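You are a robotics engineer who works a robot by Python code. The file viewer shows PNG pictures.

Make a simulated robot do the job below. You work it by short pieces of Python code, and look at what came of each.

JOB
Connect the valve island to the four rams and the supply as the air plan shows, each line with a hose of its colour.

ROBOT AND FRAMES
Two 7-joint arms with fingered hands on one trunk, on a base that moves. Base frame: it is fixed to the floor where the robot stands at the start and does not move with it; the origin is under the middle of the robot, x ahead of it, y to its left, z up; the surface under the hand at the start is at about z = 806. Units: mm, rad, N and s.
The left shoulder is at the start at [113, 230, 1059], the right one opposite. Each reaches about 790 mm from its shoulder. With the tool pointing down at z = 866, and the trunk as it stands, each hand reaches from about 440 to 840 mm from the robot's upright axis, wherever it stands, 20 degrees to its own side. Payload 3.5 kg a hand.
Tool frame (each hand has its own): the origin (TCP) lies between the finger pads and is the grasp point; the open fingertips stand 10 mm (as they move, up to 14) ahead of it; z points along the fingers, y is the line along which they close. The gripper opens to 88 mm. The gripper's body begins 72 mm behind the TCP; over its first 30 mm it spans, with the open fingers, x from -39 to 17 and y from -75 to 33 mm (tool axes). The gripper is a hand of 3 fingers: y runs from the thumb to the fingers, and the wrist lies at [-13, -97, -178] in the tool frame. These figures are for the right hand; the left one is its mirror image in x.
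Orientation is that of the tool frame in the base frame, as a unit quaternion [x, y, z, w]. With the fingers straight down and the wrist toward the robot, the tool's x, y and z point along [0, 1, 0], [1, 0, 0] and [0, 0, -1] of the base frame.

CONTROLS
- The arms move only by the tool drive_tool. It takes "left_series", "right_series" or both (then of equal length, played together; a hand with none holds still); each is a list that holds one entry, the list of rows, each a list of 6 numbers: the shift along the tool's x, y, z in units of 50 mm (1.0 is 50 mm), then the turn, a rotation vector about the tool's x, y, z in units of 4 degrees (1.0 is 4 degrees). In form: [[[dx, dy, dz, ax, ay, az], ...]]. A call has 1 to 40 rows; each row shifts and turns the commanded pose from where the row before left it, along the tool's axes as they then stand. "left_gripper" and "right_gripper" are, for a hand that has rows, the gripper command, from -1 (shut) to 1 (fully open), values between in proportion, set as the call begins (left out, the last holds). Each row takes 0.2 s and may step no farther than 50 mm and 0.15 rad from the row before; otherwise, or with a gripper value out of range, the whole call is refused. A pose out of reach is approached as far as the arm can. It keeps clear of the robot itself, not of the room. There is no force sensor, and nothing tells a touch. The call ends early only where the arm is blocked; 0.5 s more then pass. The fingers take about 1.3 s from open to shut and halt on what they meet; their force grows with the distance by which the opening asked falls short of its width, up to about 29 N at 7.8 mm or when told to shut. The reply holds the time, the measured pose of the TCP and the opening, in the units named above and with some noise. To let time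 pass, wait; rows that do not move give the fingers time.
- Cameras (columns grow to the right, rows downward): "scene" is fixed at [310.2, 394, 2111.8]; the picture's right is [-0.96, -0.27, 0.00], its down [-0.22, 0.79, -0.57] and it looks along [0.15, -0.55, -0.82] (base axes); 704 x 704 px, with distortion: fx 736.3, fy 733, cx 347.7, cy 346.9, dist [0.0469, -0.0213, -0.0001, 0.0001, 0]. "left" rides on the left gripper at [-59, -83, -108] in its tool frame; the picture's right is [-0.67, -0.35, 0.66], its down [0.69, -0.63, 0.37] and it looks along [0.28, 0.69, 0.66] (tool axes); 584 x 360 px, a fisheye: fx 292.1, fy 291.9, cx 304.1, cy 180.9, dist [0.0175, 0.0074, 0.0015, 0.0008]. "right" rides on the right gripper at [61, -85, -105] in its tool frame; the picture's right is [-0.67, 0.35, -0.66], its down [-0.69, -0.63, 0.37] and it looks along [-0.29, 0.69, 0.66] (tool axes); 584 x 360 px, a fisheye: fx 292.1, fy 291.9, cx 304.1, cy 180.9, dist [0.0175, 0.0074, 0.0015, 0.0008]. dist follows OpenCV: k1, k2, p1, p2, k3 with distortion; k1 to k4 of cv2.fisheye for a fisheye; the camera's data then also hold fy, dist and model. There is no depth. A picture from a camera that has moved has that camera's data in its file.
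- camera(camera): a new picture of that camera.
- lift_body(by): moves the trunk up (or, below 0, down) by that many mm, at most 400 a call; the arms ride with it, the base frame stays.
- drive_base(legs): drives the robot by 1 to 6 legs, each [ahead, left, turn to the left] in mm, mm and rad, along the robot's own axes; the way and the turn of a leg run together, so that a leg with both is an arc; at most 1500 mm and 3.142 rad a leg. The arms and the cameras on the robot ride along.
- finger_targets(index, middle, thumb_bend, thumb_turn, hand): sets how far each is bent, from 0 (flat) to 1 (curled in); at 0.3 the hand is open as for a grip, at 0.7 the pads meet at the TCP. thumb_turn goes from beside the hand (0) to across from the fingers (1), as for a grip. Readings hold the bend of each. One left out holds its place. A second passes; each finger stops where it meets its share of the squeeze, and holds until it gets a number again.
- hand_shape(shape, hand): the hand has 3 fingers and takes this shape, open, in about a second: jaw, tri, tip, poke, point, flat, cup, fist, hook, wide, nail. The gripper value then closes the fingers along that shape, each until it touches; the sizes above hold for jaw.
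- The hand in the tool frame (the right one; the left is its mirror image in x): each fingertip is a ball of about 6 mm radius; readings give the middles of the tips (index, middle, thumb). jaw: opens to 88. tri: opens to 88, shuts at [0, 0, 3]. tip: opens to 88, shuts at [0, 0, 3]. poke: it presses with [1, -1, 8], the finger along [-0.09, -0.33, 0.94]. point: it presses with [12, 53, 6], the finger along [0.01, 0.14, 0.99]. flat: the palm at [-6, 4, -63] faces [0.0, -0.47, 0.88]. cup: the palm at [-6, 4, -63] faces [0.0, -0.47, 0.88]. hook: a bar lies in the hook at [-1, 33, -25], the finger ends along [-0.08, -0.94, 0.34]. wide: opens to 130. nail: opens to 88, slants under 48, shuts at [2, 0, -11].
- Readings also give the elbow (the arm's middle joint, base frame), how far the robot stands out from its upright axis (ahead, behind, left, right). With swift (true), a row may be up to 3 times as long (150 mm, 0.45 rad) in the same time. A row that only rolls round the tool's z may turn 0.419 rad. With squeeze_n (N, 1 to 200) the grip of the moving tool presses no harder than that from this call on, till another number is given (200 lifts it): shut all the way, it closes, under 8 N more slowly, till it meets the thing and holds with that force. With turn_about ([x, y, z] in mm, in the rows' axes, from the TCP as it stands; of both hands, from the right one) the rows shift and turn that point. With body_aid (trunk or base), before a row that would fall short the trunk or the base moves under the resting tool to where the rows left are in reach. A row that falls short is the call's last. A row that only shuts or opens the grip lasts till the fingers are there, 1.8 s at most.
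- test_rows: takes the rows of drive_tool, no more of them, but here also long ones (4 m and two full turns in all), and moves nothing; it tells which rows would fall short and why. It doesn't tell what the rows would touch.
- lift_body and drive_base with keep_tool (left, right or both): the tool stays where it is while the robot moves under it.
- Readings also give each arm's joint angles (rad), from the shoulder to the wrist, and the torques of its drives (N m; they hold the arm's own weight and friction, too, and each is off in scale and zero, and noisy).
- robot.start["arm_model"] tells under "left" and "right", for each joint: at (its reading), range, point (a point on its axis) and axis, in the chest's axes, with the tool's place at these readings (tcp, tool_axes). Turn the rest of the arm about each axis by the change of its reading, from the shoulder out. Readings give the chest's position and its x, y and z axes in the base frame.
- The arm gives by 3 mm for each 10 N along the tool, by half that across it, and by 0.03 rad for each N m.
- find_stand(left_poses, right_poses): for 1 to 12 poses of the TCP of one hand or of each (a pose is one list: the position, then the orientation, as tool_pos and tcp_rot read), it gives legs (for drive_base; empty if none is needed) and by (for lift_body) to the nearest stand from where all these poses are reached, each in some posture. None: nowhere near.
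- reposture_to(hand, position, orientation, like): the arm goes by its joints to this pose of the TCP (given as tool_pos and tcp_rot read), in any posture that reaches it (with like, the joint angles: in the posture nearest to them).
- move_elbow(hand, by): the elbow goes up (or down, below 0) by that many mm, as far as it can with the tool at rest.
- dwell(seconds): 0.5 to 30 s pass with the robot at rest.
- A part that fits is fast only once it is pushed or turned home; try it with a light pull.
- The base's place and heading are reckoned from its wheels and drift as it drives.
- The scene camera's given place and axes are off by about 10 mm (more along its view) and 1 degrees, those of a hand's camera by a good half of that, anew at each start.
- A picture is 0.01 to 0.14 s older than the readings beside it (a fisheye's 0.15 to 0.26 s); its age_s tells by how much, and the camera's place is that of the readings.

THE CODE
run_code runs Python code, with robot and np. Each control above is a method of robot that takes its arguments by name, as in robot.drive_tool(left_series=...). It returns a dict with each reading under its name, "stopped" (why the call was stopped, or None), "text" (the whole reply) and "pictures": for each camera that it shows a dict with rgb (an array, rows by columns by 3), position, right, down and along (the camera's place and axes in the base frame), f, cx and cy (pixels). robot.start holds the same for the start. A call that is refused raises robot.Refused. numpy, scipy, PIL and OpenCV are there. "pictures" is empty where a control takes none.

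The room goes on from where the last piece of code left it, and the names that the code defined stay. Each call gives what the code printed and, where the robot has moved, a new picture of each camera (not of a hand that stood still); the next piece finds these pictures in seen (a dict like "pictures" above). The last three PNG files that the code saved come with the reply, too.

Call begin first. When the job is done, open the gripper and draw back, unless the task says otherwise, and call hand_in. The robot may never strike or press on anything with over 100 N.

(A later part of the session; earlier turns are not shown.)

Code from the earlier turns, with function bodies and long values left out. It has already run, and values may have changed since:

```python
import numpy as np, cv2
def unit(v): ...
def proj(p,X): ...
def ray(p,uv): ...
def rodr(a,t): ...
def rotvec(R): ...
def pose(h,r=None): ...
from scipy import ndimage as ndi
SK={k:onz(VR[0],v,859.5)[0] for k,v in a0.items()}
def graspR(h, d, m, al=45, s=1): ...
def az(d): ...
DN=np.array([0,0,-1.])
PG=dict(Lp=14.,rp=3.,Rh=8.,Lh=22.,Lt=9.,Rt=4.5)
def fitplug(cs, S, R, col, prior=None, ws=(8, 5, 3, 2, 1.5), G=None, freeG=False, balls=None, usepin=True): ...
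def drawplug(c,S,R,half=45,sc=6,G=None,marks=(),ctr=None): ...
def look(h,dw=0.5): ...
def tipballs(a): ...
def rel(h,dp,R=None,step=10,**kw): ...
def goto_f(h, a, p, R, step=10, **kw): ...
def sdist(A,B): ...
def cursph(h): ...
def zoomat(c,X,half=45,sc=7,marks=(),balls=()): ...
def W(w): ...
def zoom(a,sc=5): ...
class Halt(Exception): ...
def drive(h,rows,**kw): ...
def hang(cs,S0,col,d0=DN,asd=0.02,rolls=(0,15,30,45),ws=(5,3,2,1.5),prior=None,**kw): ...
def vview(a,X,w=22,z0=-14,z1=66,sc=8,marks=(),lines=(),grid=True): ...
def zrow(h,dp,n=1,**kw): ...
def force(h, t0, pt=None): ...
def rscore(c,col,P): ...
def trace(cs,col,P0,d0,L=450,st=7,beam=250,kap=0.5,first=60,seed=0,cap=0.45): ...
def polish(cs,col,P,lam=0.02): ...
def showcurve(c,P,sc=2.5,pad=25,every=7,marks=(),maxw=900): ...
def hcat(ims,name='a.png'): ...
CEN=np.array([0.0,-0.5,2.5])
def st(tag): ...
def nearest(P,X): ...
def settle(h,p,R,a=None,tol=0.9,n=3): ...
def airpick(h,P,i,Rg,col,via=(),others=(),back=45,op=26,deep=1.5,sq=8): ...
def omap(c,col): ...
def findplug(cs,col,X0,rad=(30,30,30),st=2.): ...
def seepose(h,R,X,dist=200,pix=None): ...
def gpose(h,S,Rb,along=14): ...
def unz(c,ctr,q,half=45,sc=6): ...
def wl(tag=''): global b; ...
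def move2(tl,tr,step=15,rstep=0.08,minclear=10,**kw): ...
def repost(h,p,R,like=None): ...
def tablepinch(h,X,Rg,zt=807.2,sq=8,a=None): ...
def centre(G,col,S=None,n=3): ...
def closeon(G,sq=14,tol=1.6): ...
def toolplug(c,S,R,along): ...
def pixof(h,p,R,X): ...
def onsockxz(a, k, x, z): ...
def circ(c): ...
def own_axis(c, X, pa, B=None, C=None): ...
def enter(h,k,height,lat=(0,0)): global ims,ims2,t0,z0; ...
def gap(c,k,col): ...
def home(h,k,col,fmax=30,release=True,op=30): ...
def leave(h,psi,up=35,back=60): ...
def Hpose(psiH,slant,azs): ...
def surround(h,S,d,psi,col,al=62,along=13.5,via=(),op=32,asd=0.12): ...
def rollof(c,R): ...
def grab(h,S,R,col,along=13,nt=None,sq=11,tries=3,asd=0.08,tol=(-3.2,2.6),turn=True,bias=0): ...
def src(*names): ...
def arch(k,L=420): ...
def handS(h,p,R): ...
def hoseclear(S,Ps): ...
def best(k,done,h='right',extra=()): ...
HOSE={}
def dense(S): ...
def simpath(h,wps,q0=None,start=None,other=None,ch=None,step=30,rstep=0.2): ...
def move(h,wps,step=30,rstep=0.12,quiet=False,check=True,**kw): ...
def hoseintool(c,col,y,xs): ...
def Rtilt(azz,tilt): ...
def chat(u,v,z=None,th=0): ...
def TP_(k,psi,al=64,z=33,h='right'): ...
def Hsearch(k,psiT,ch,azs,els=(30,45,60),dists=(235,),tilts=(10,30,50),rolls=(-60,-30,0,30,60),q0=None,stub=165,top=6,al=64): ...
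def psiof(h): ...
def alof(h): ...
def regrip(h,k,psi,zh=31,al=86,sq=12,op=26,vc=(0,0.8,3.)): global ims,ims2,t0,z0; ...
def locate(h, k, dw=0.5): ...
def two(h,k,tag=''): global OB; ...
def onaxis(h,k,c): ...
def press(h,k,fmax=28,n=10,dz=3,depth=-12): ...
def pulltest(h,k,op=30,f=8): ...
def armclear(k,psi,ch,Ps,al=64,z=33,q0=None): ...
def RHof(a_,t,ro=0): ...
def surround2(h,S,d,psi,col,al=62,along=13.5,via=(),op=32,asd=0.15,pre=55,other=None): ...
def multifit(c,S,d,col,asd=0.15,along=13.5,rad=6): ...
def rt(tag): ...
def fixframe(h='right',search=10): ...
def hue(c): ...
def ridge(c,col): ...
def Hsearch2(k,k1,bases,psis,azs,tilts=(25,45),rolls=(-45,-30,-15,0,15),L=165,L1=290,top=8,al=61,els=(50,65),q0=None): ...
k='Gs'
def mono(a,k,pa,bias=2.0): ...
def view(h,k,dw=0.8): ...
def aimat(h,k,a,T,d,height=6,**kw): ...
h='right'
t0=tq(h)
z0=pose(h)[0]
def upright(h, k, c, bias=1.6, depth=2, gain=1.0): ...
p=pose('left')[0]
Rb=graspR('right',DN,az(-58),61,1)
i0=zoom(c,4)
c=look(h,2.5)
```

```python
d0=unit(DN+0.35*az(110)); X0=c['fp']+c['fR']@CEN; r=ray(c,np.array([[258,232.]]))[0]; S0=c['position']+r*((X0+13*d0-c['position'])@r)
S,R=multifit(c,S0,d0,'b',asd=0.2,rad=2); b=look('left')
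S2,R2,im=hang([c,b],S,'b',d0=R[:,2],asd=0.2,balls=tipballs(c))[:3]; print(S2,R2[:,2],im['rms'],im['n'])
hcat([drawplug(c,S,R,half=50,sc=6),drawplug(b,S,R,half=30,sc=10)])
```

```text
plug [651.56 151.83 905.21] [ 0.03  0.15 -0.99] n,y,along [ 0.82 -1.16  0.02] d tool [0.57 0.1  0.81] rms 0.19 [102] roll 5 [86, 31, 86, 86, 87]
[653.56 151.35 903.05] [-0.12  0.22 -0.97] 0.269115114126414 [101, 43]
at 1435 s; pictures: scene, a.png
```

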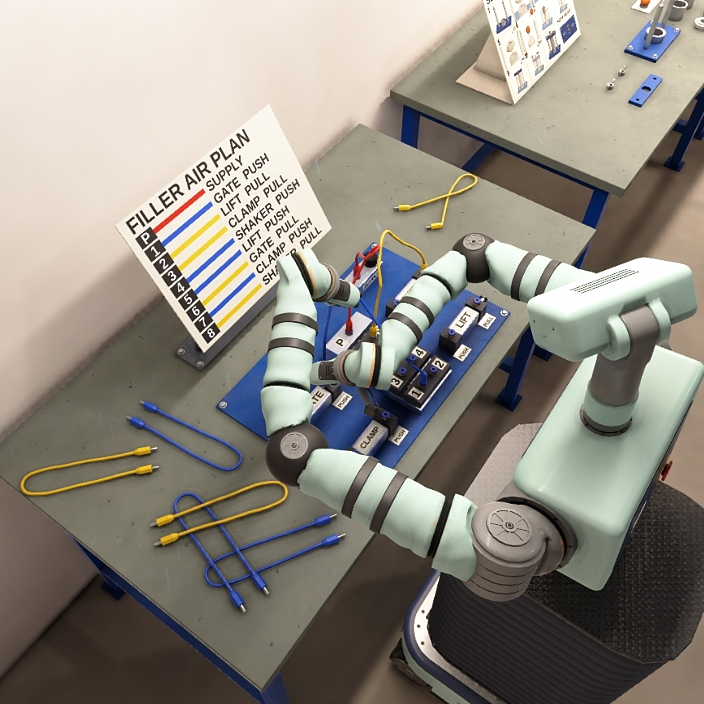

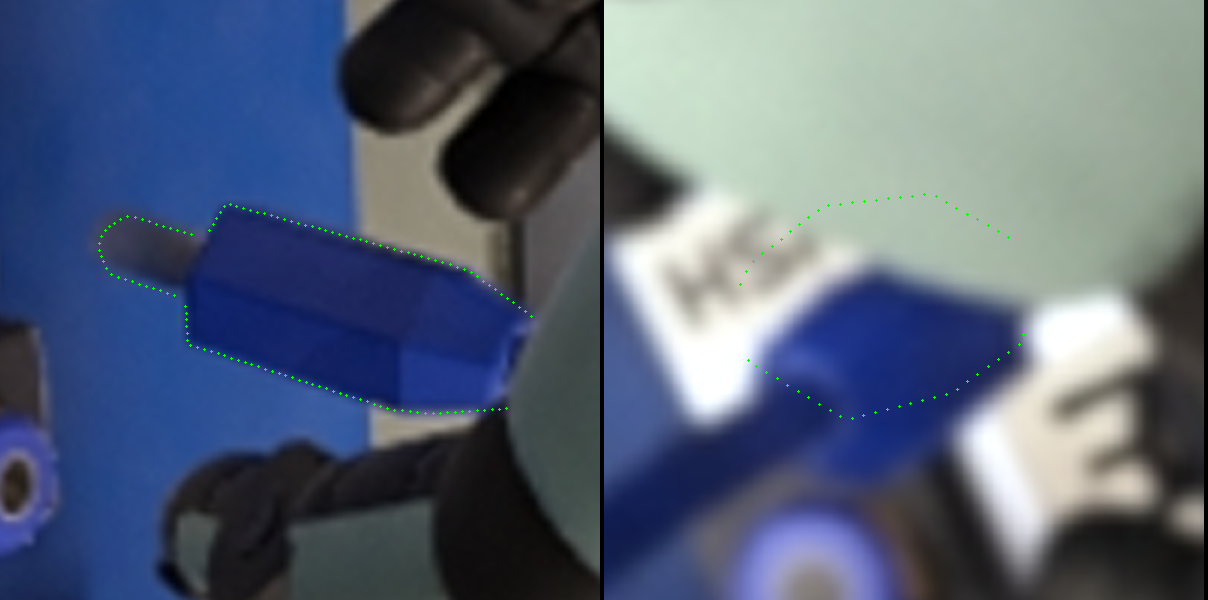

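```python
d=R2[:,2]; Rb=graspR('right',d,az(-58),58,1); pb=S2-13*d-Rb@CEN
print(simpath('right',[(pb,Rb)]))
goto_f(h,c,pb,Rb,step=4,rstep=0.05,quiet=True)
c=look(h,0.8); b=look('left'); S2,R2,im=hang([c,b],S2,'b',d0=d,asd=0.1,balls=tipballs(c))[:3]; print(S2,R2[:,2],im['rms'],im['n'],toolplug(c,S2,R2,13)[0],rollof(c,R2))
hcat([drawplug(c,S2,R2,half=50,sc=6),drawplug(b,S2,R2,half=30,sc=10)])
```

```text
{'err': 0.0, 'margin': 0.8, 'env': 65.45, 'other': 23.71, 'hose': 84.98, 'q': array([ 1.46,  0.52, -1.3 ,  1.71,  1.16, -1.61,  1.4 ])}
[652.41 151.42 904.85] [-0.1   0.21 -0.97] 0.16726550739255755 [102, 0] [ 1.13 -0.52 -0.58] 10.455195701320925
at 1438 s; pictures: scene, right, a.png
```

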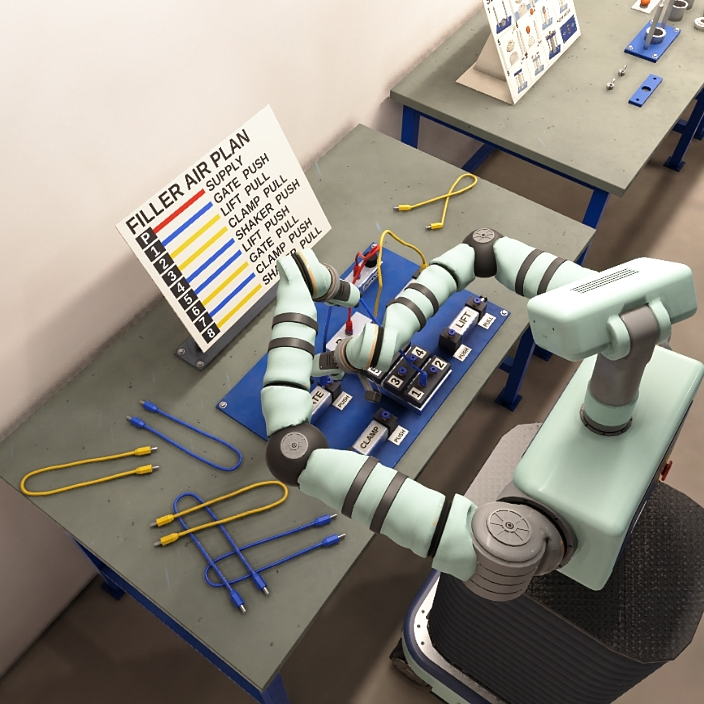

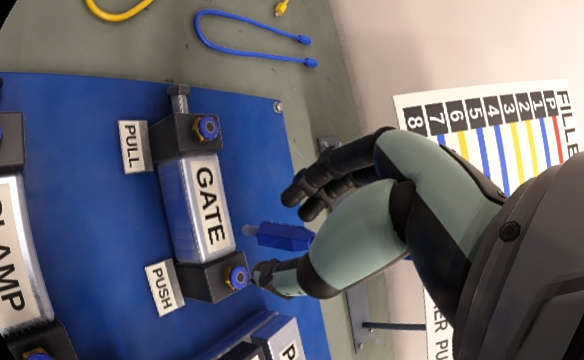

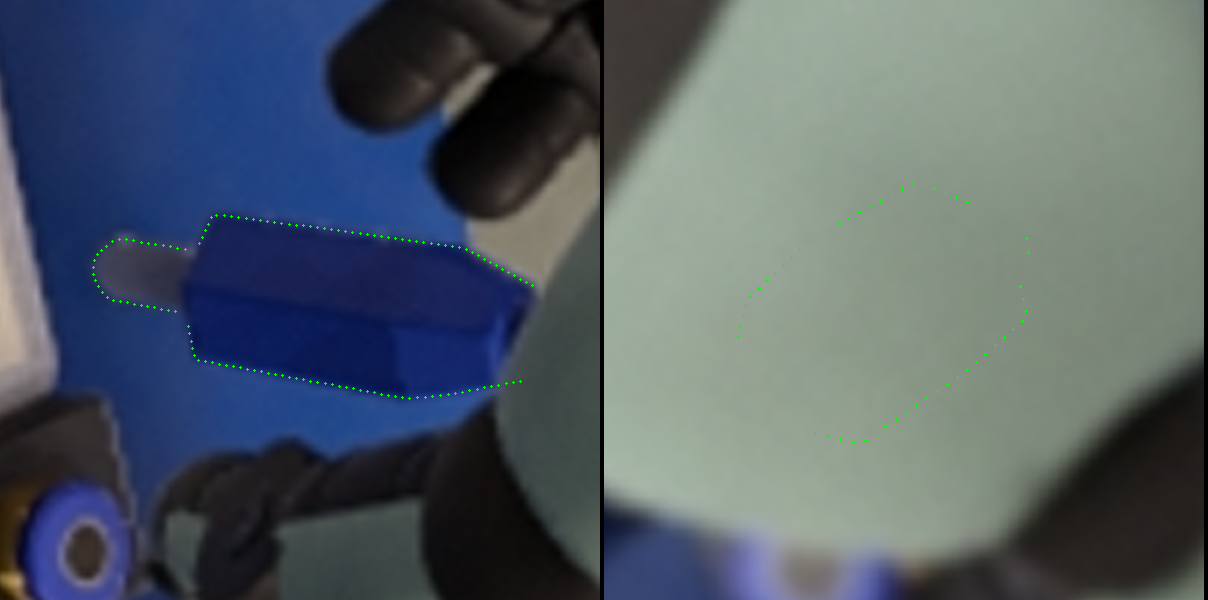

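```python
c=grab('right',S2,R2,'b',nt=0.8,asd=0.03); print(psiof('right'),alof('right'))
```

```text
n,y,along [ 1.34 -0.56 -0.69] rms 0.18 [102] d [0.52 0.01 0.85] roll 10
 n,y,along [10.19 -6.08 -6.36] rms 0.29 [104] d [0.5  0.05 0.86] roll 8
 n,y,along [ 2.36 -1.11 -0.88] rms 0.26 [100] d [0.49 0.06 0.87] roll 7
 n,y,along [ 1.84 -0.48 -0.31] rms 0.25 [98] d [0.47 0.07 0.88] roll 7
 n,y,along [ 1.46 -0.43  0.01] rms 0.25 [98] d [0.46 0.08 0.88] roll 7
 n,y,along [ 4.44 -4.37 -5.29] rms 0.32 [84] d [0.45 0.11 0.89] roll 34
closed [ 6.4  1.5  3.6 -7.3  2.6  2.3  0.4 -3.5  2.4] diff -1.1
 n,y,along [-2.33  0.75  2.35] rms 0.33 [92] d [0.43 0.11 0.9 ] roll 25
 n,y,along [ 5.6  -0.   -1.09] rms 0.24 [100] d [0.42 0.11 0.9 ] roll 6
 n,y,along [ 4.25  0.49 -0.46] rms 0.26 [100] d [0.41 0.11 0.91] roll 3
closed [ 7.   3.8  3.1 -7.2 11.   1.8  0.1 -6.5  1.1] diff -7.2
 n,y,along [ 5.24 -0.2  -0.9 ] rms 0.23 [97] d [0.41 0.14 0.9 ] roll 12
closed [ 7.5  4.2  2.5 -6.9  6.   2.1  0.1 -8.8  2.1] diff -1.8
Traceback (most recent call last):
  File "code271", line 1, in <module>
    c=grab('right',S2,R2,'b',nt=0.8,asd=0.03); print(psiof('right'),alof('right'))
Halt: not balanced
at 1459 s; pictures: scene, right, a.png
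```

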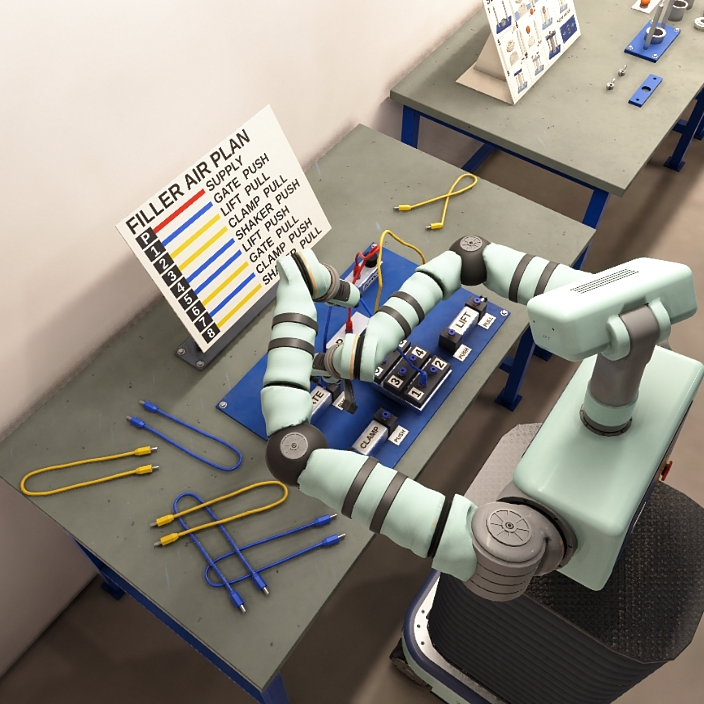

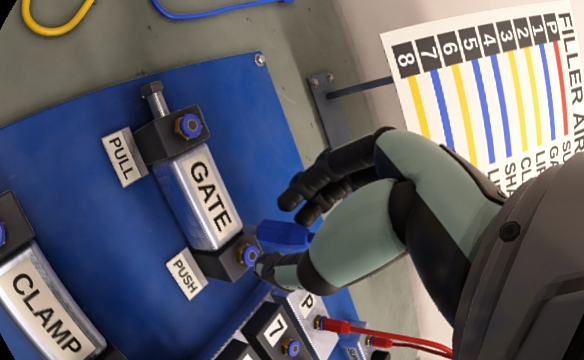

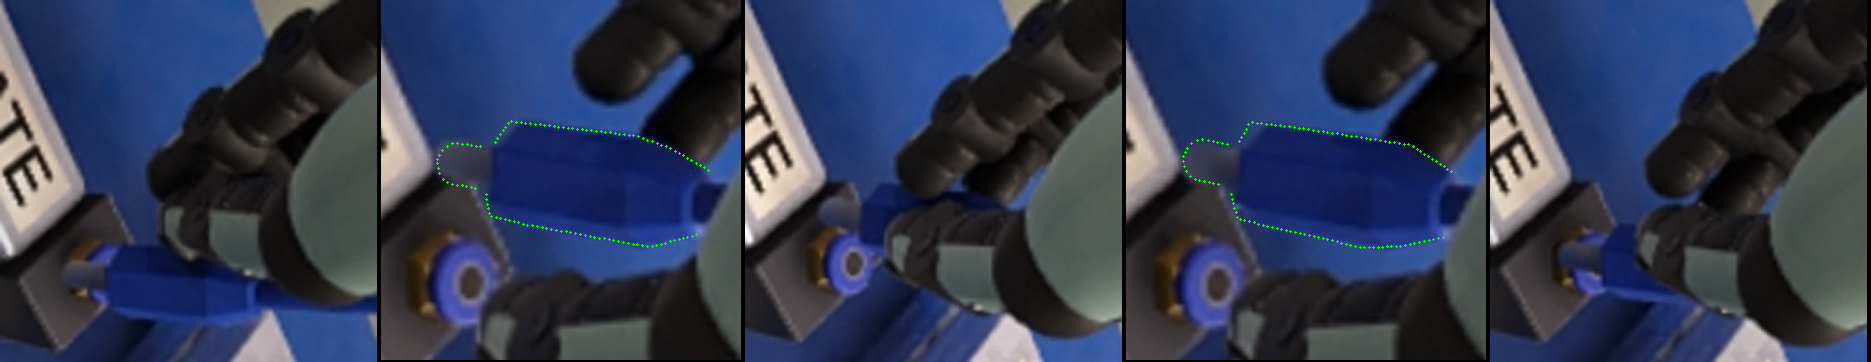

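```python
Rb=graspR('right',DN,az(-55),58,1)
drive(h,[[0]*6],grip=W(40))
move('right',[(np.array([652,150,918.])-Rb@CEN-4*az(-55),Rb)],step=4,rstep=0.05,quiet=True)
c=look(h,2.0); b=look('left'); print(b['tips'].ravel())
hcat([zoomat(c,S2+[0,0,12],50,6,marks=[S2]),zoomat(b,S2+[0,0,12],30,10,marks=[S2])])
```

```text
[-7.6  4.3  4.3  6.9  3.   4.5  0.2 -9.9  4.3]
at 1464 s; pictures: scene, right, a.png
```

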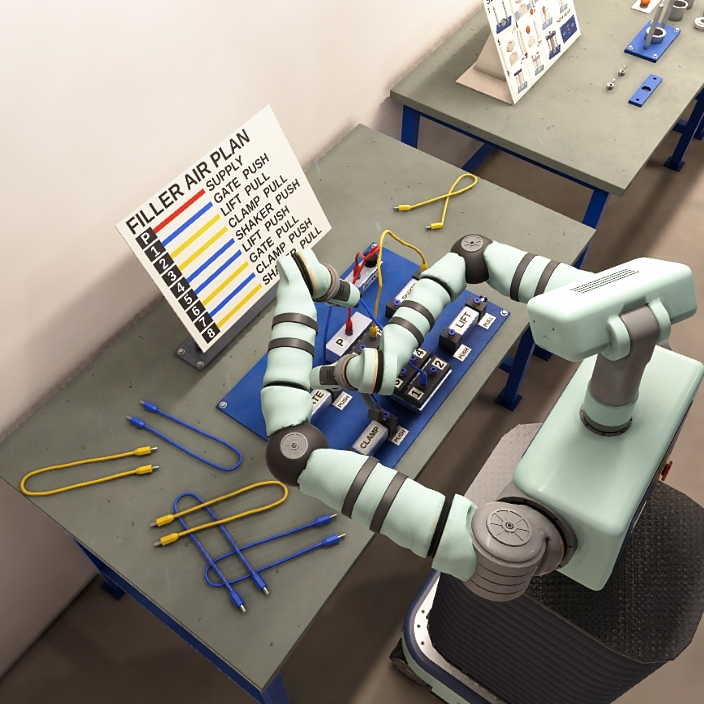

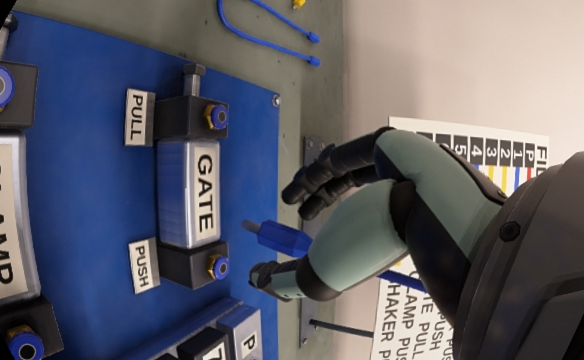

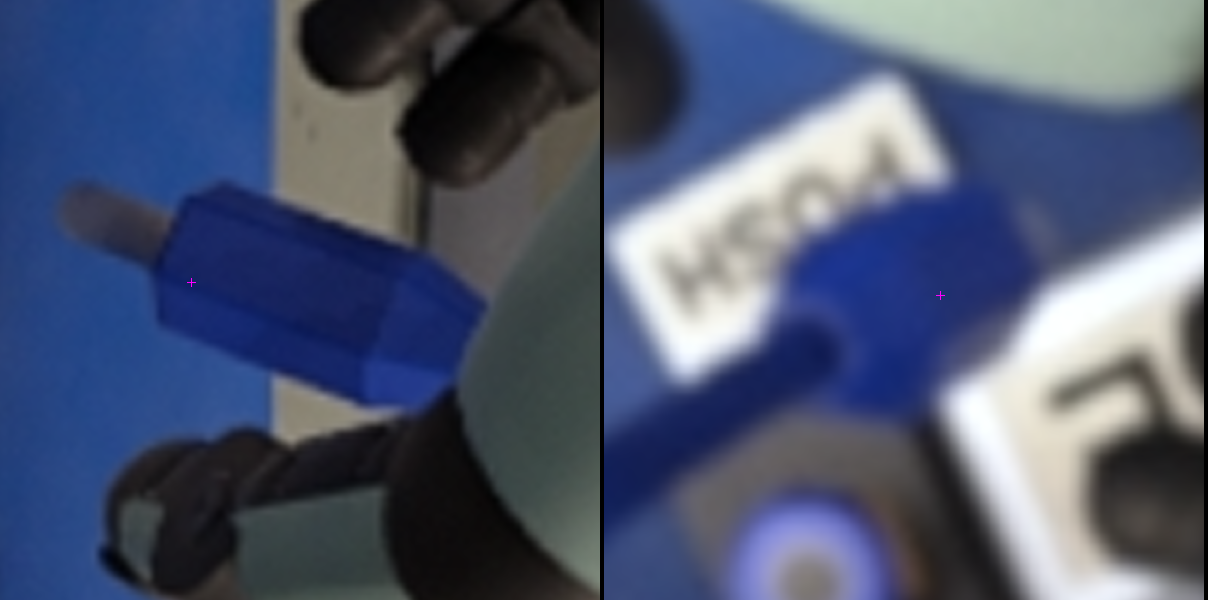

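```python
code='''
def fscore(im): 
    return float(sum(np.sum(wt*np.exp(-0.5*(((O[:,6:8]-q)*O[:,4:6]).sum(1)/0.5)**2)) for O,q,wt in im['E']))
def stereofit(cs,S,d,col,asd=0.2,rad=3):
    c=cs[0]; v=unit(S-c['position']); e=unit(np.cross(d,v)); res=[]
    for x,z in [(0,0),(rad,0),(-rad,0)]:
        for ro in (0,15,30,45):
            try: S1,R1,im=hang(cs,S+x*e+z*d,col,d0=d,asd=asd,balls=tipballs(c),rolls=(ro,))[:3]
            except Exception as ex: continue
            res.append((fscore(im),S1,R1,im))
    res.sort(key=lambda x:-x[0]); sc,S,R,im=res[0]
    print('fit',S,R[:,2],'rms %.2f'%im['rms'],im['n'],'roll %.0f'%rollof(c,R),[(round(r[0]),round(float((r[1]-S)@v),1),round(rollof(c,r[2]))) for r in res[:8]])
    return S,R
def track(c,S,R,col,sd=1.2):
    v=unit(S-c['position']); S0=S.copy(); R0=R.copy()
    def prior(s,r):
        w=rotvec(R0.T@r); return np.r_[((s-S0)@v)/sd*2,w[:2]/0.03,w[2]/0.06]
    return fitplug([c],S,R,col,prior=prior,ws=(5,3,2,1.5),balls=tipballs(c))
def grab2(h,S,R,col,psi,al=61,along=13,nt=0.5,sq=11,tries=3,turn=True,tol=(-3.2,2.8),maxturn=30):
    ims=[]; d=R[:,2]; Rb=graspR(h,d,az(psi),al,1)
    if turn:
        dl=30-np.degrees(np.arctan2(*(Rb[:,1]@R[:,:2])[::-1]))%60
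        if abs(dl)>8: dl=np.clip(dl,-maxturn,maxturn); Rb=rodr(d,np.radians(dl))@Rb; print('turn %.0f'%dl)
    c=look(h); goto_f(h,c,S-along*d-Rb@CEN,Rb,step=4,rstep=0.06,quiet=True)
    for k in range(tries):
        c=look(h,0.6)
        for i in range(5):
            S,R,im=track(c,S,R,col); o,B=toolplug(c,S,R,along); e=o-[nt,0,0]
            print(' n,y,along',o,'rms %.2f'%im['rms'],im['n'],'d',B[:,2],'roll %.0f'%rollof(c,R))
            if im['rms']>0.27 or im['n'][0]<60 or np.linalg.norm(e)>10: hcat(ims+[drawplug(c,S,R,half=50,sc=4)]); raise Halt('poor fit')
            if (abs(e[0])<0.5 and abs(e[1])<1.5 and abs(e[2])<1.5) or i==4: break
            zrow(h,c['fR']@B@(e*[0.7 if abs(e[0])<2 else 1,1,1]),max(1,int(np.ceil(np.linalg.norm(e)/4)))); c=look(h,0.6)
        ims.append(drawplug(c,S,R,half=45,sc=4))
        drive(h,[[0]*6],grip=-1,squeeze_n=7); c=look(h,0.5); t=c['tips']; df=t[0,1]-t[1,1]; print('closed',t.ravel(),'diff %.1f'%df); ims.append(zoom(c,2.9))
        if tol[0]<=df<=tol[1] and t[0,1]+t[1,1]-2*t[2,1]>30:
            drive(h,[[0]*6]*2,grip=-1,squeeze_n=sq); c=look(h,2.0); print('firm',c['tips'].ravel()); ims.append(zoom(c,2.9)); hcat(ims[-5:]); return c
        nt=o[0]-np.clip(df/5.5,-1.4,1.4); drive(h,[[0]*6]*2,grip=W(30)); c=look(h,1.5)
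        S,R=stereofit([c],S,R[:,2],col,asd=0.06,rad=2)
    hcat(ims[-5:]); raise Halt('not balanced')
'''
open('lib49.py','w').write(code); exec(code)
S,R=stereofit([c,b],S2+[-2,4,0],unit([-0.15,0.33,-0.93]),'b')
hcat([drawplug(c,S,R,half=50,sc=6),drawplug(b,S,R,half=30,sc=10)])
```

```text
fit [651.73 154.4  905.46] [-0.08  0.22 -0.97] rms 0.26 [101, 57] roll 26 [(119, 0.0, 26), (119, -0.0, 25), (118, -0.8, 23), (118, -0.8, 23), (118, -0.8, 23), (118, -0.8, 23), (117, -0.7, 23), (117, -0.7, 23)]
at 1464 s; pictures: a.png
```

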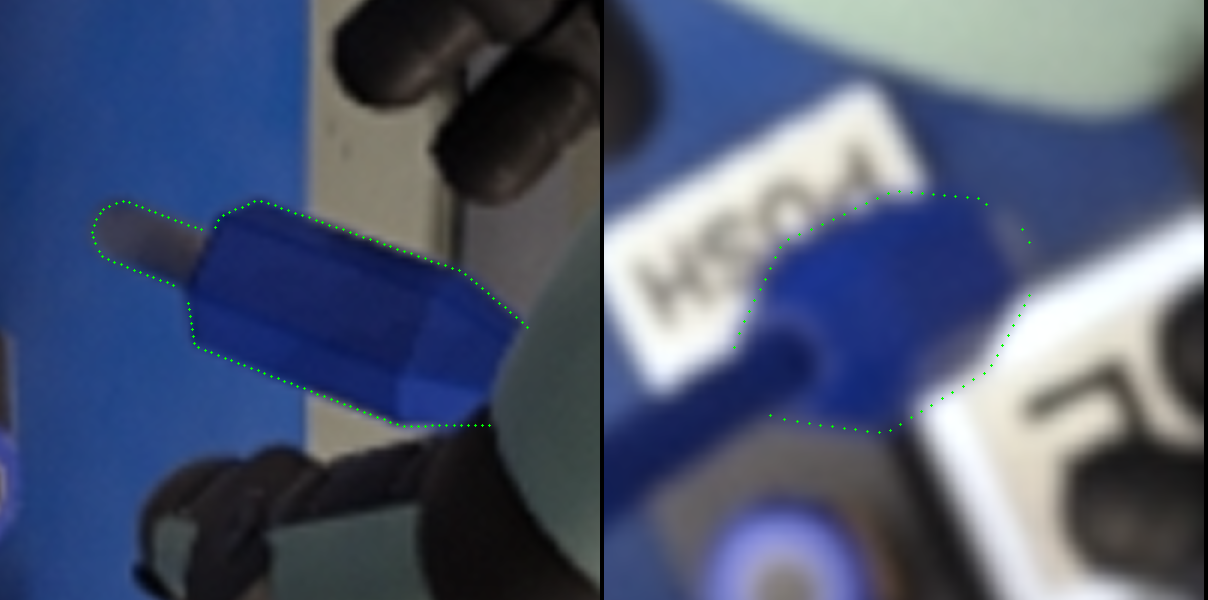

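```python
c=grab2('right',S,R,'b',-55,al=60,nt=0.6); print(psiof('right'),alof('right'))
```

```text
n,y,along [ 0.71  0.47 -0.56] rms 0.17 [131] d [ 0.52 -0.02  0.86] roll 26
closed [  7.7   7.7   3.6  -8.2  10.3   2.7  -0.4 -12.3   2.6] diff -2.6
firm [  7.4   5.8   3.2  -7.1   9.    3.1  -0.2 -11.6   3.1]
-55.158225594075134 72.56259587570302
at 1473 s; pictures: scene, right, a.png
```

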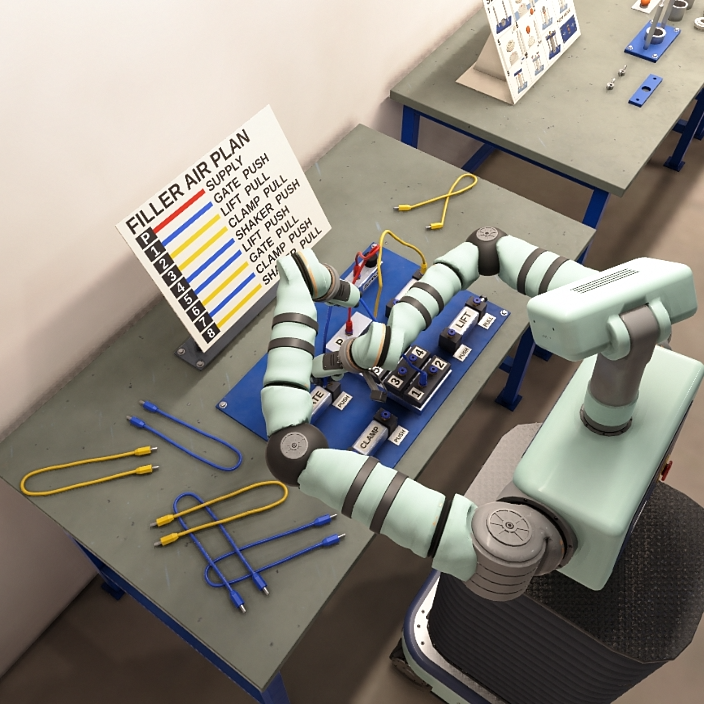

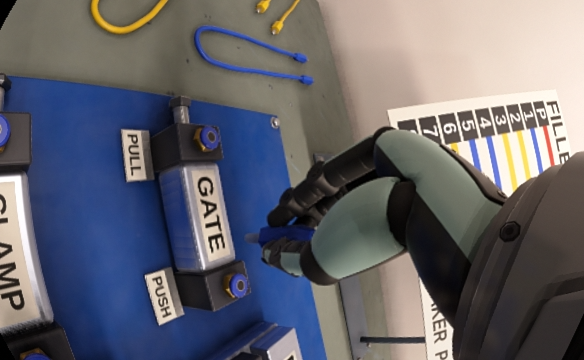

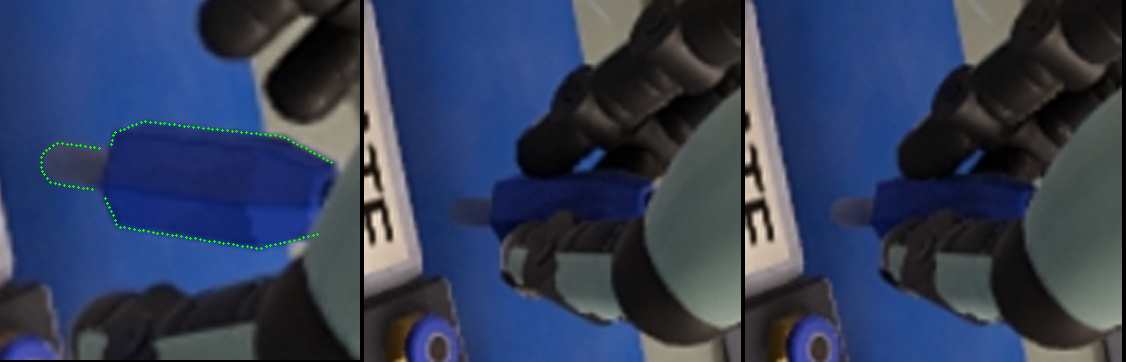

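```python
Rb=graspR('right',DN,az(-55),59,1); Xc=np.array([652,150,920.])
move2(((682,75,1068),None),(Xc-Rb@CEN,Rb),step=4,rstep=0.04)
a=locate(h,'Gs',1.0); b=locate('left','Gs'); print(a['tips'].ravel())
X0=Xc-[0,0,27]
hcat([vview(a,X0,z1=52,z0=-8,sc=10,w=18),zoomat(b,Xc,30,10,marks=[Xc+[0,0,16.6]])])
```

```text
move2 clear 30 68 [0.21 0.19 1.2 ] [-0.09  0.27 -0.14]
[  7.4   3.7   2.1  -7.1   9.    3.1  -0.2 -11.6   3.1]
at 1481 s; pictures: scene, right, left, a.png
```

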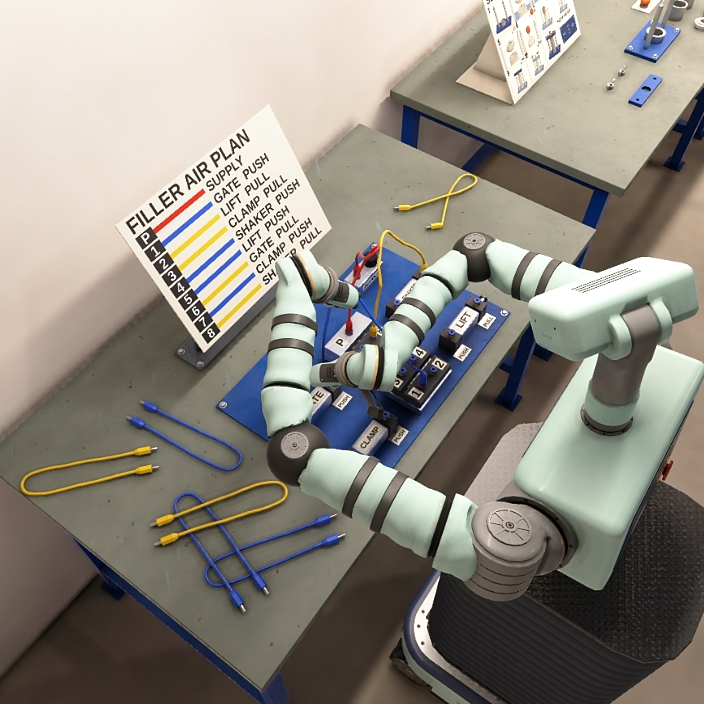

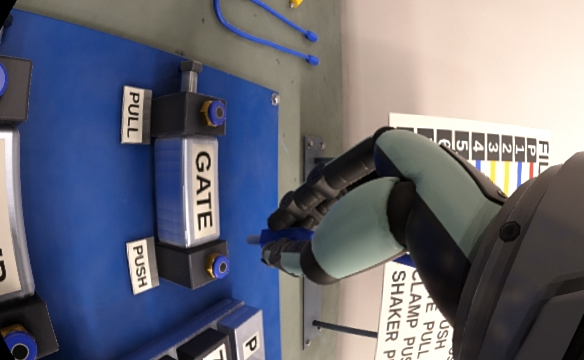

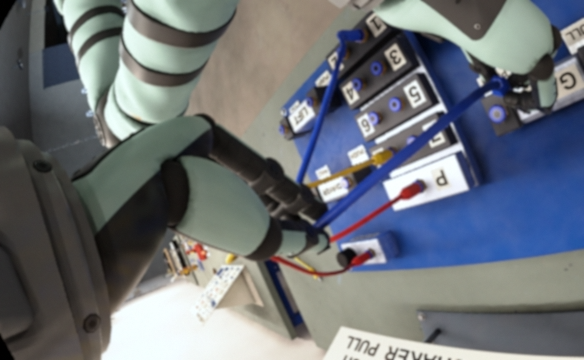

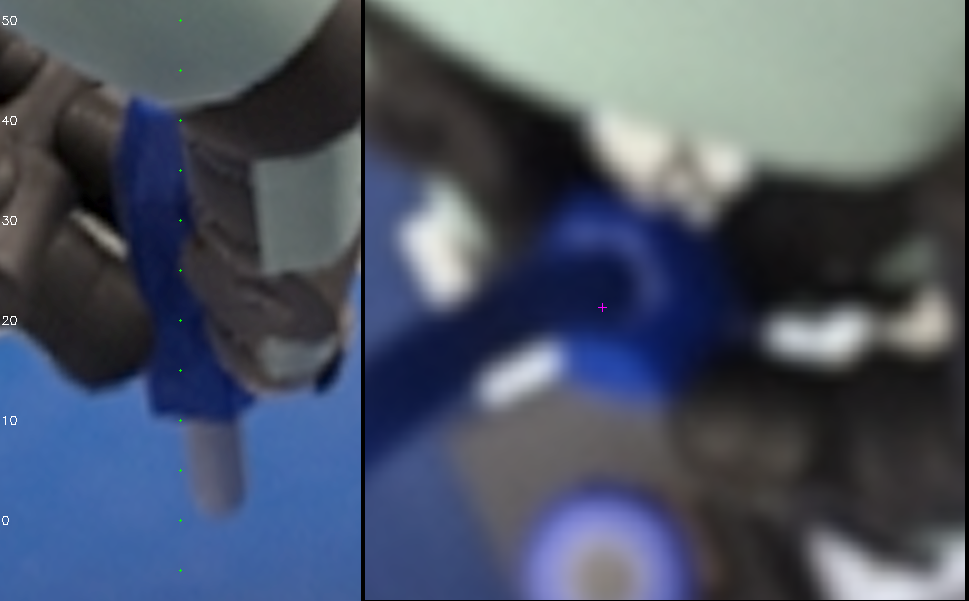

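```python
drive(h,[[0]*6]*2,grip=W(36),squeeze_n=200); zrow(h,-3*az(-55),1)
c=look(h,2.5); b=look('left')
X0=c['fp']+c['fR']@CEN+3*az(-55)
S,R=stereofit([c,b],X0+[0,0,-13],unit([-0.04,0.1,-1]),'b',rad=4)
hcat([drawplug(c,S,R,half=50,sc=6),drawplug(b,S,R,half=30,sc=10)])
```

```text
fit [651.7  155.82 900.97] [-0.11  0.23 -0.97] rms 0.25 [100, 50] roll 46 [(118, 0.0, 46), (118, 0.0, 46), (117, -0.0, 46), (117, 0.0, 45), (117, 0.0, 45), (115, -0.6, 20), (114, -0.5, 20), (114, -0.5, 20)]
at 1486 s; pictures: scene, right, a.png
```

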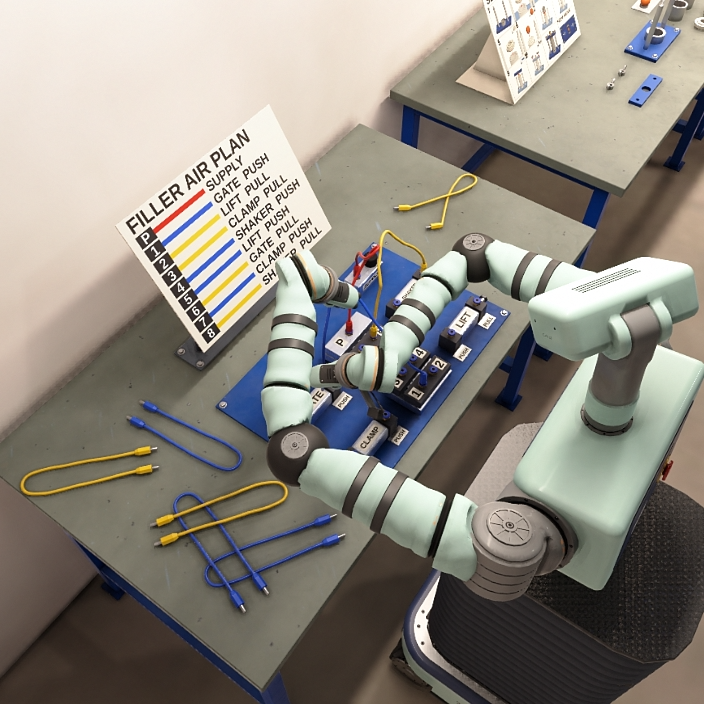

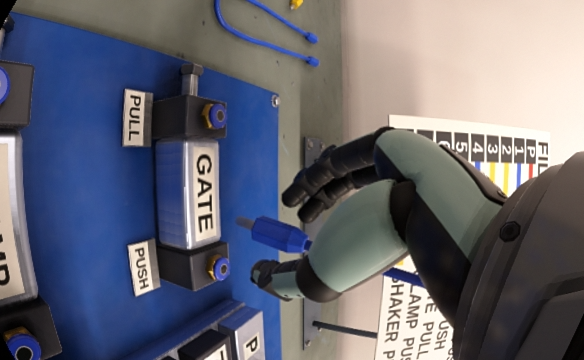

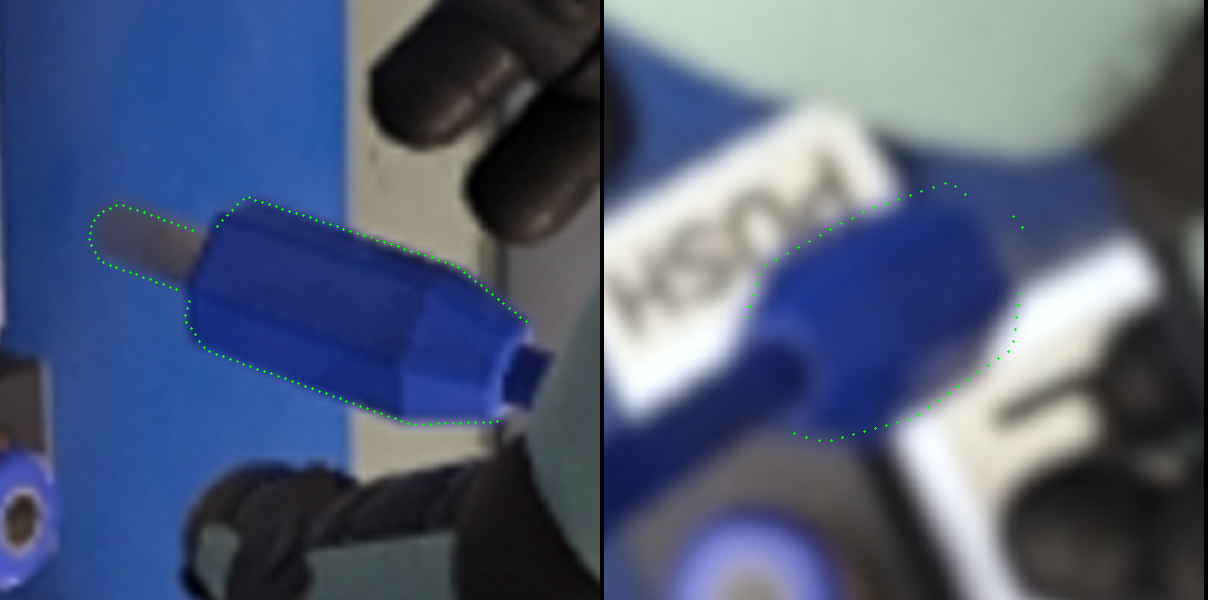

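```python
code='''
def inner(c,S,R):
    g=cv2.GaussianBlur(c['rgb'].astype(np.float32).sum(2),(0,0),0.6); g=np.log(g+30); cam=R.T@(c['position']-S); out=[]
    for i in range(6):
        a_=i*np.pi/3; ns=[np.array([np.cos(a_+x),np.sin(a_+x),0]) for x in (-np.pi/6,np.pi/6)]; P0=PG['Rh']*np.array([np.cos(a_),np.sin(a_),0])
        if min(unit(cam-P0)@n for n in ns)<0.2: continue
        uv=proj(c,S+(P0-np.linspace(2,20,14)[:,None]*[0,0,1])@R.T); t=unit(uv[-1]-uv[0]); n=np.array([-t[1],t[0]])
        f=lambda o:ndi.map_coordinates(g,(uv+o*n)[:,::-1].T,order=1).mean()
        out.append(max(abs(f(o+1)-f(o-1)) for o in (-0.7,0,0.7)))
    return float(np.sum(np.minimum(out,0.15)))
def stereofit(cs,S,d,col,asd=0.2,rad=3):
    c=cs[0]; v=unit(S-c['position']); e=unit(np.cross(d,v)); res=[]
    for x,z in [(0,0),(rad,0),(-rad,0)]:
        for ro in (0,12,24,36,48):
            try: S1,R1,im=hang(cs,S+x*e+z*d,col,d0=d,asd=asd,balls=tipballs(c),rolls=(ro,))[:3]
            except Exception as ex: continue
            res.append((fscore(im)+70*inner(c,S1,R1),S1,R1,im))
    res.sort(key=lambda x:-x[0]); sc,S,R,im=res[0]; seen_=[]
    for r in res:
        x=(round(r[0]),round(float((r[1]-S)@v),1),round(rollof(c,r[2])))
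        if all(abs(x[2]-y[2])>4 for y in seen_): seen_.append(x)
    print('fit',S,R[:,2],'rms %.2f'%im['rms'],im['n'],'roll %.0f'%rollof(c,R),seen_[:4])
    return S,R
'''
open('lib50.py','w').write(code); exec(code)
S,R=stereofit([c,b],S,R[:,2],'b',rad=1)
if 15<rollof(c,R)<38: c=grab2('right',S,R,'b',-55,al=60,nt=1.15,tol=(-2.2,2.8)); print(psiof('right'),alof('right'))
```

```text
fit [650.85 156.47 901.31] [-0.16  0.26 -0.95] rms 0.30 [102, 53] roll 20 [(120, 0.0, 20), (119, 1.0, 46)]
turn 11
 n,y,along [-1.2   0.55  0.24] rms 0.15 [126] d [0.48 0.04 0.88] roll 28
 n,y,along [ 2.02 -0.27 -0.89] rms 0.17 [128] d [0.47 0.04 0.88] roll 27
 n,y,along [0.59 0.85 0.62] rms 0.16 [125] d [0.47 0.04 0.88] roll 30
 n,y,along [ 1.23 -0.35  0.13] rms 0.14 [126] d [0.47 0.05 0.88] roll 30
closed [  7.    6.8   4.   -8.7   4.9   3.    0.2 -14.4   2.1] diff 1.9
firm [  7.    6.8   4.   -6.4   5.4   2.7   0.  -12.9   2.5]
-64.7251445392549 77.2083517320841
at 1497 s; pictures: scene, right, a.png
```

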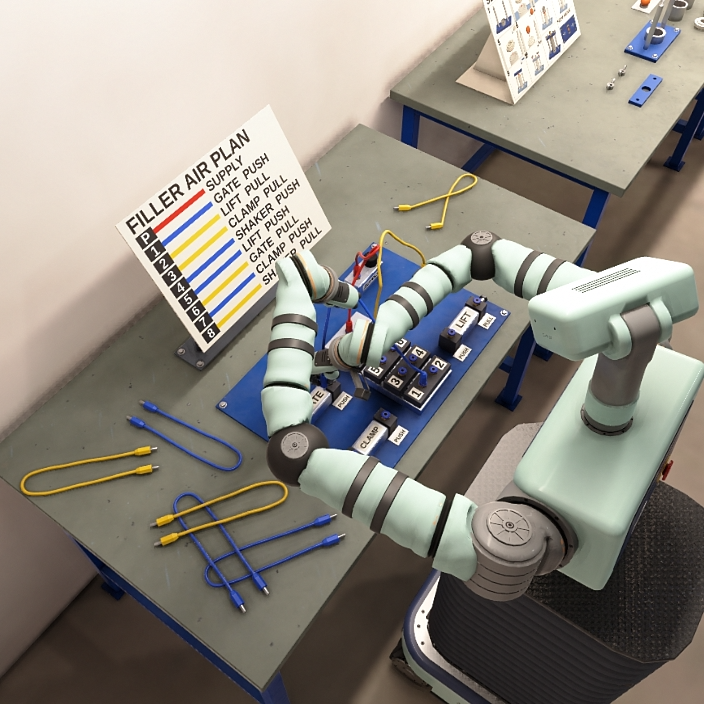

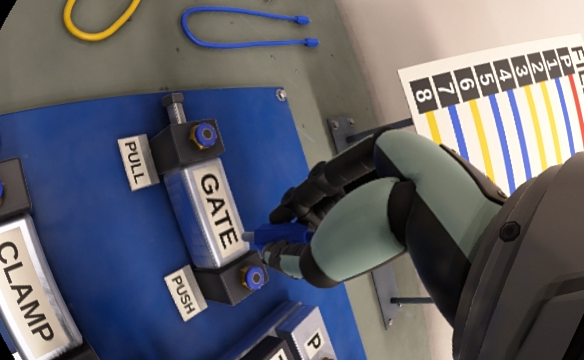

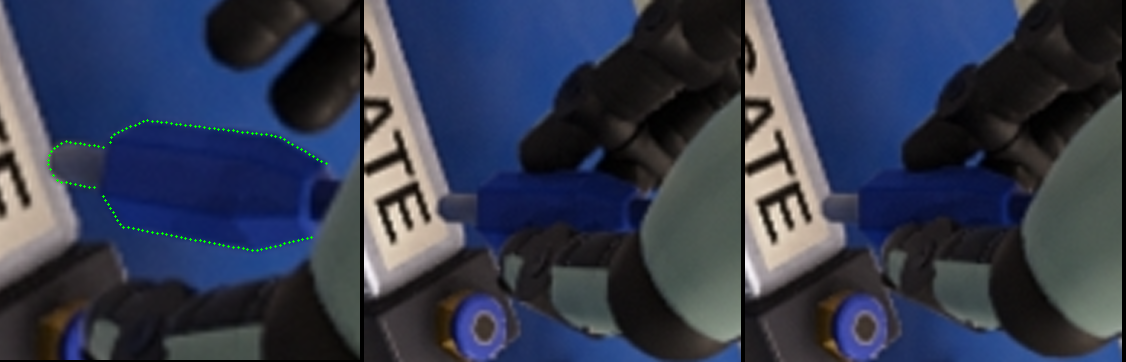

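```python
k='Gs'; pT,RT=TP_(k,-60,62,28+12)
move2(((704,66,1026),None),(pT,RT),step=4,rstep=0.04)
a=view(h,k,1.0); print(a['tips'].ravel()); hcat([vview(a,SK[k],z1=62,sc=10,w=18)])
```

```text
move2 clear 16 48 [ 1.4  -1.31 -1.1 ] [-0.16  0.45 -0.83]
[  7.9   7.2   4.2  -6.4   5.4   2.7  -1.4 -12.5   2.1]
at 1502 s; pictures: scene, right, left, a.png
```

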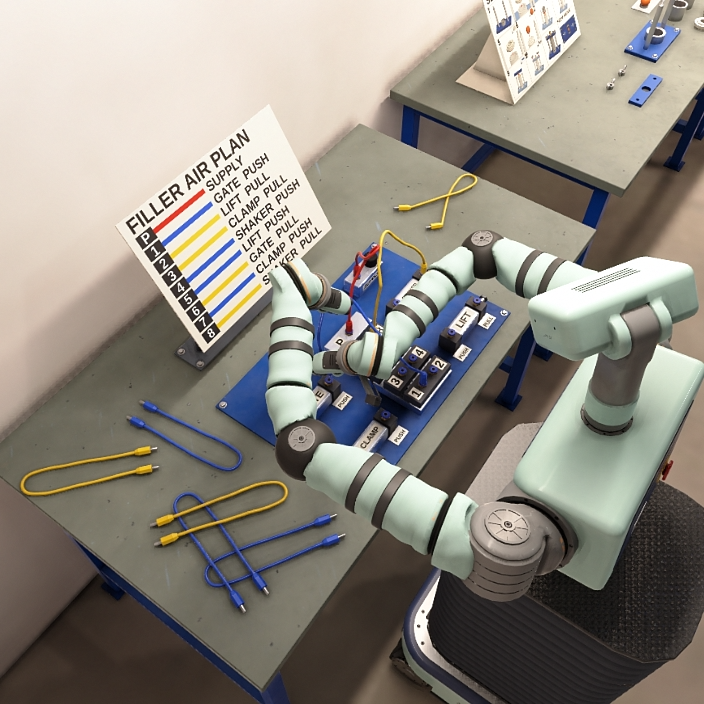

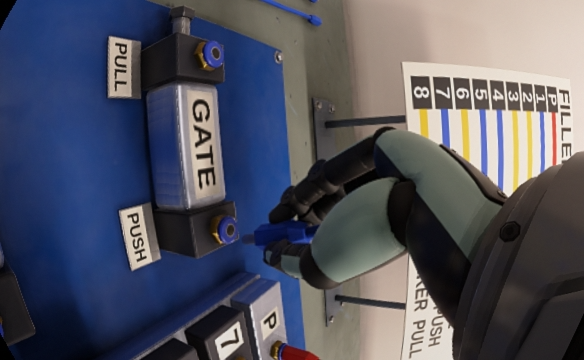

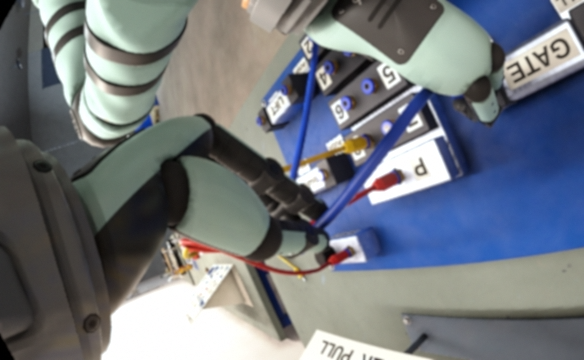

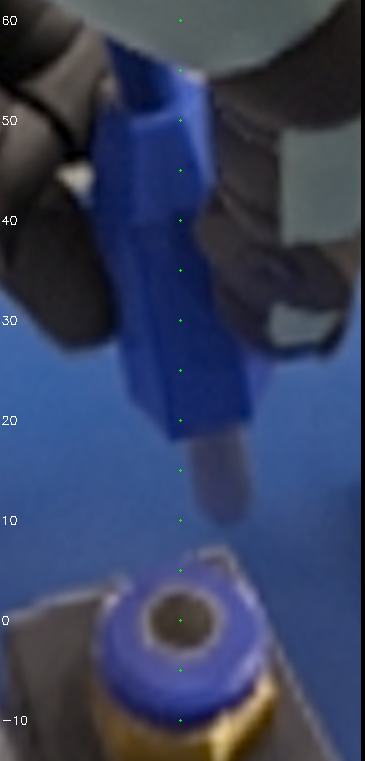

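```python
T,d=mono(a,k,(4.3,12.5,-3.2,53.3))
Cw=a['fp']+a['fR']@circ(a)
def pr_c(s,r): w=Cw-s; w=w-r[:,2]*(w@r[:,2]); return w/0.7
Sm,Rm,im=hang([a],T-14.2*d,'b',d0=d,asd=0.15,balls=tipballs(a),prior=pr_c,rolls=(0,12,24,36,48))[:3]; print('model tip',Sm+14.2*Rm[:,2]-SK[k],Rm[:,2],im['rms'],im['n'])
i0=drawplug(a,Sm,Rm,half=45,sc=7)
aimat(h,k,a,T,d,6); a=view(h,k); print(a['tips'].ravel(),psiof(h),alof(h),sdist(cursph('left'),cursph('right'))); hcat([i0,vview(a,SK[k],z1=56,sc=10,w=18)])
```

```text
mono tip [-3.69 -3.63 11.37] d [-0.06 -0.17 -0.98] centre off plane 0.8
model tip [-4.59 -2.77 12.75] [-0.11 -0.17 -0.98] 0.3477726198815216 [79]
[  7.9   7.2   4.2  -6.4   5.4   2.7  -0.3 -11.5   2.3] -60.587237036522566 67.12204467512207 33.595513328168465
at 1504 s; pictures: scene, right, a.png
```

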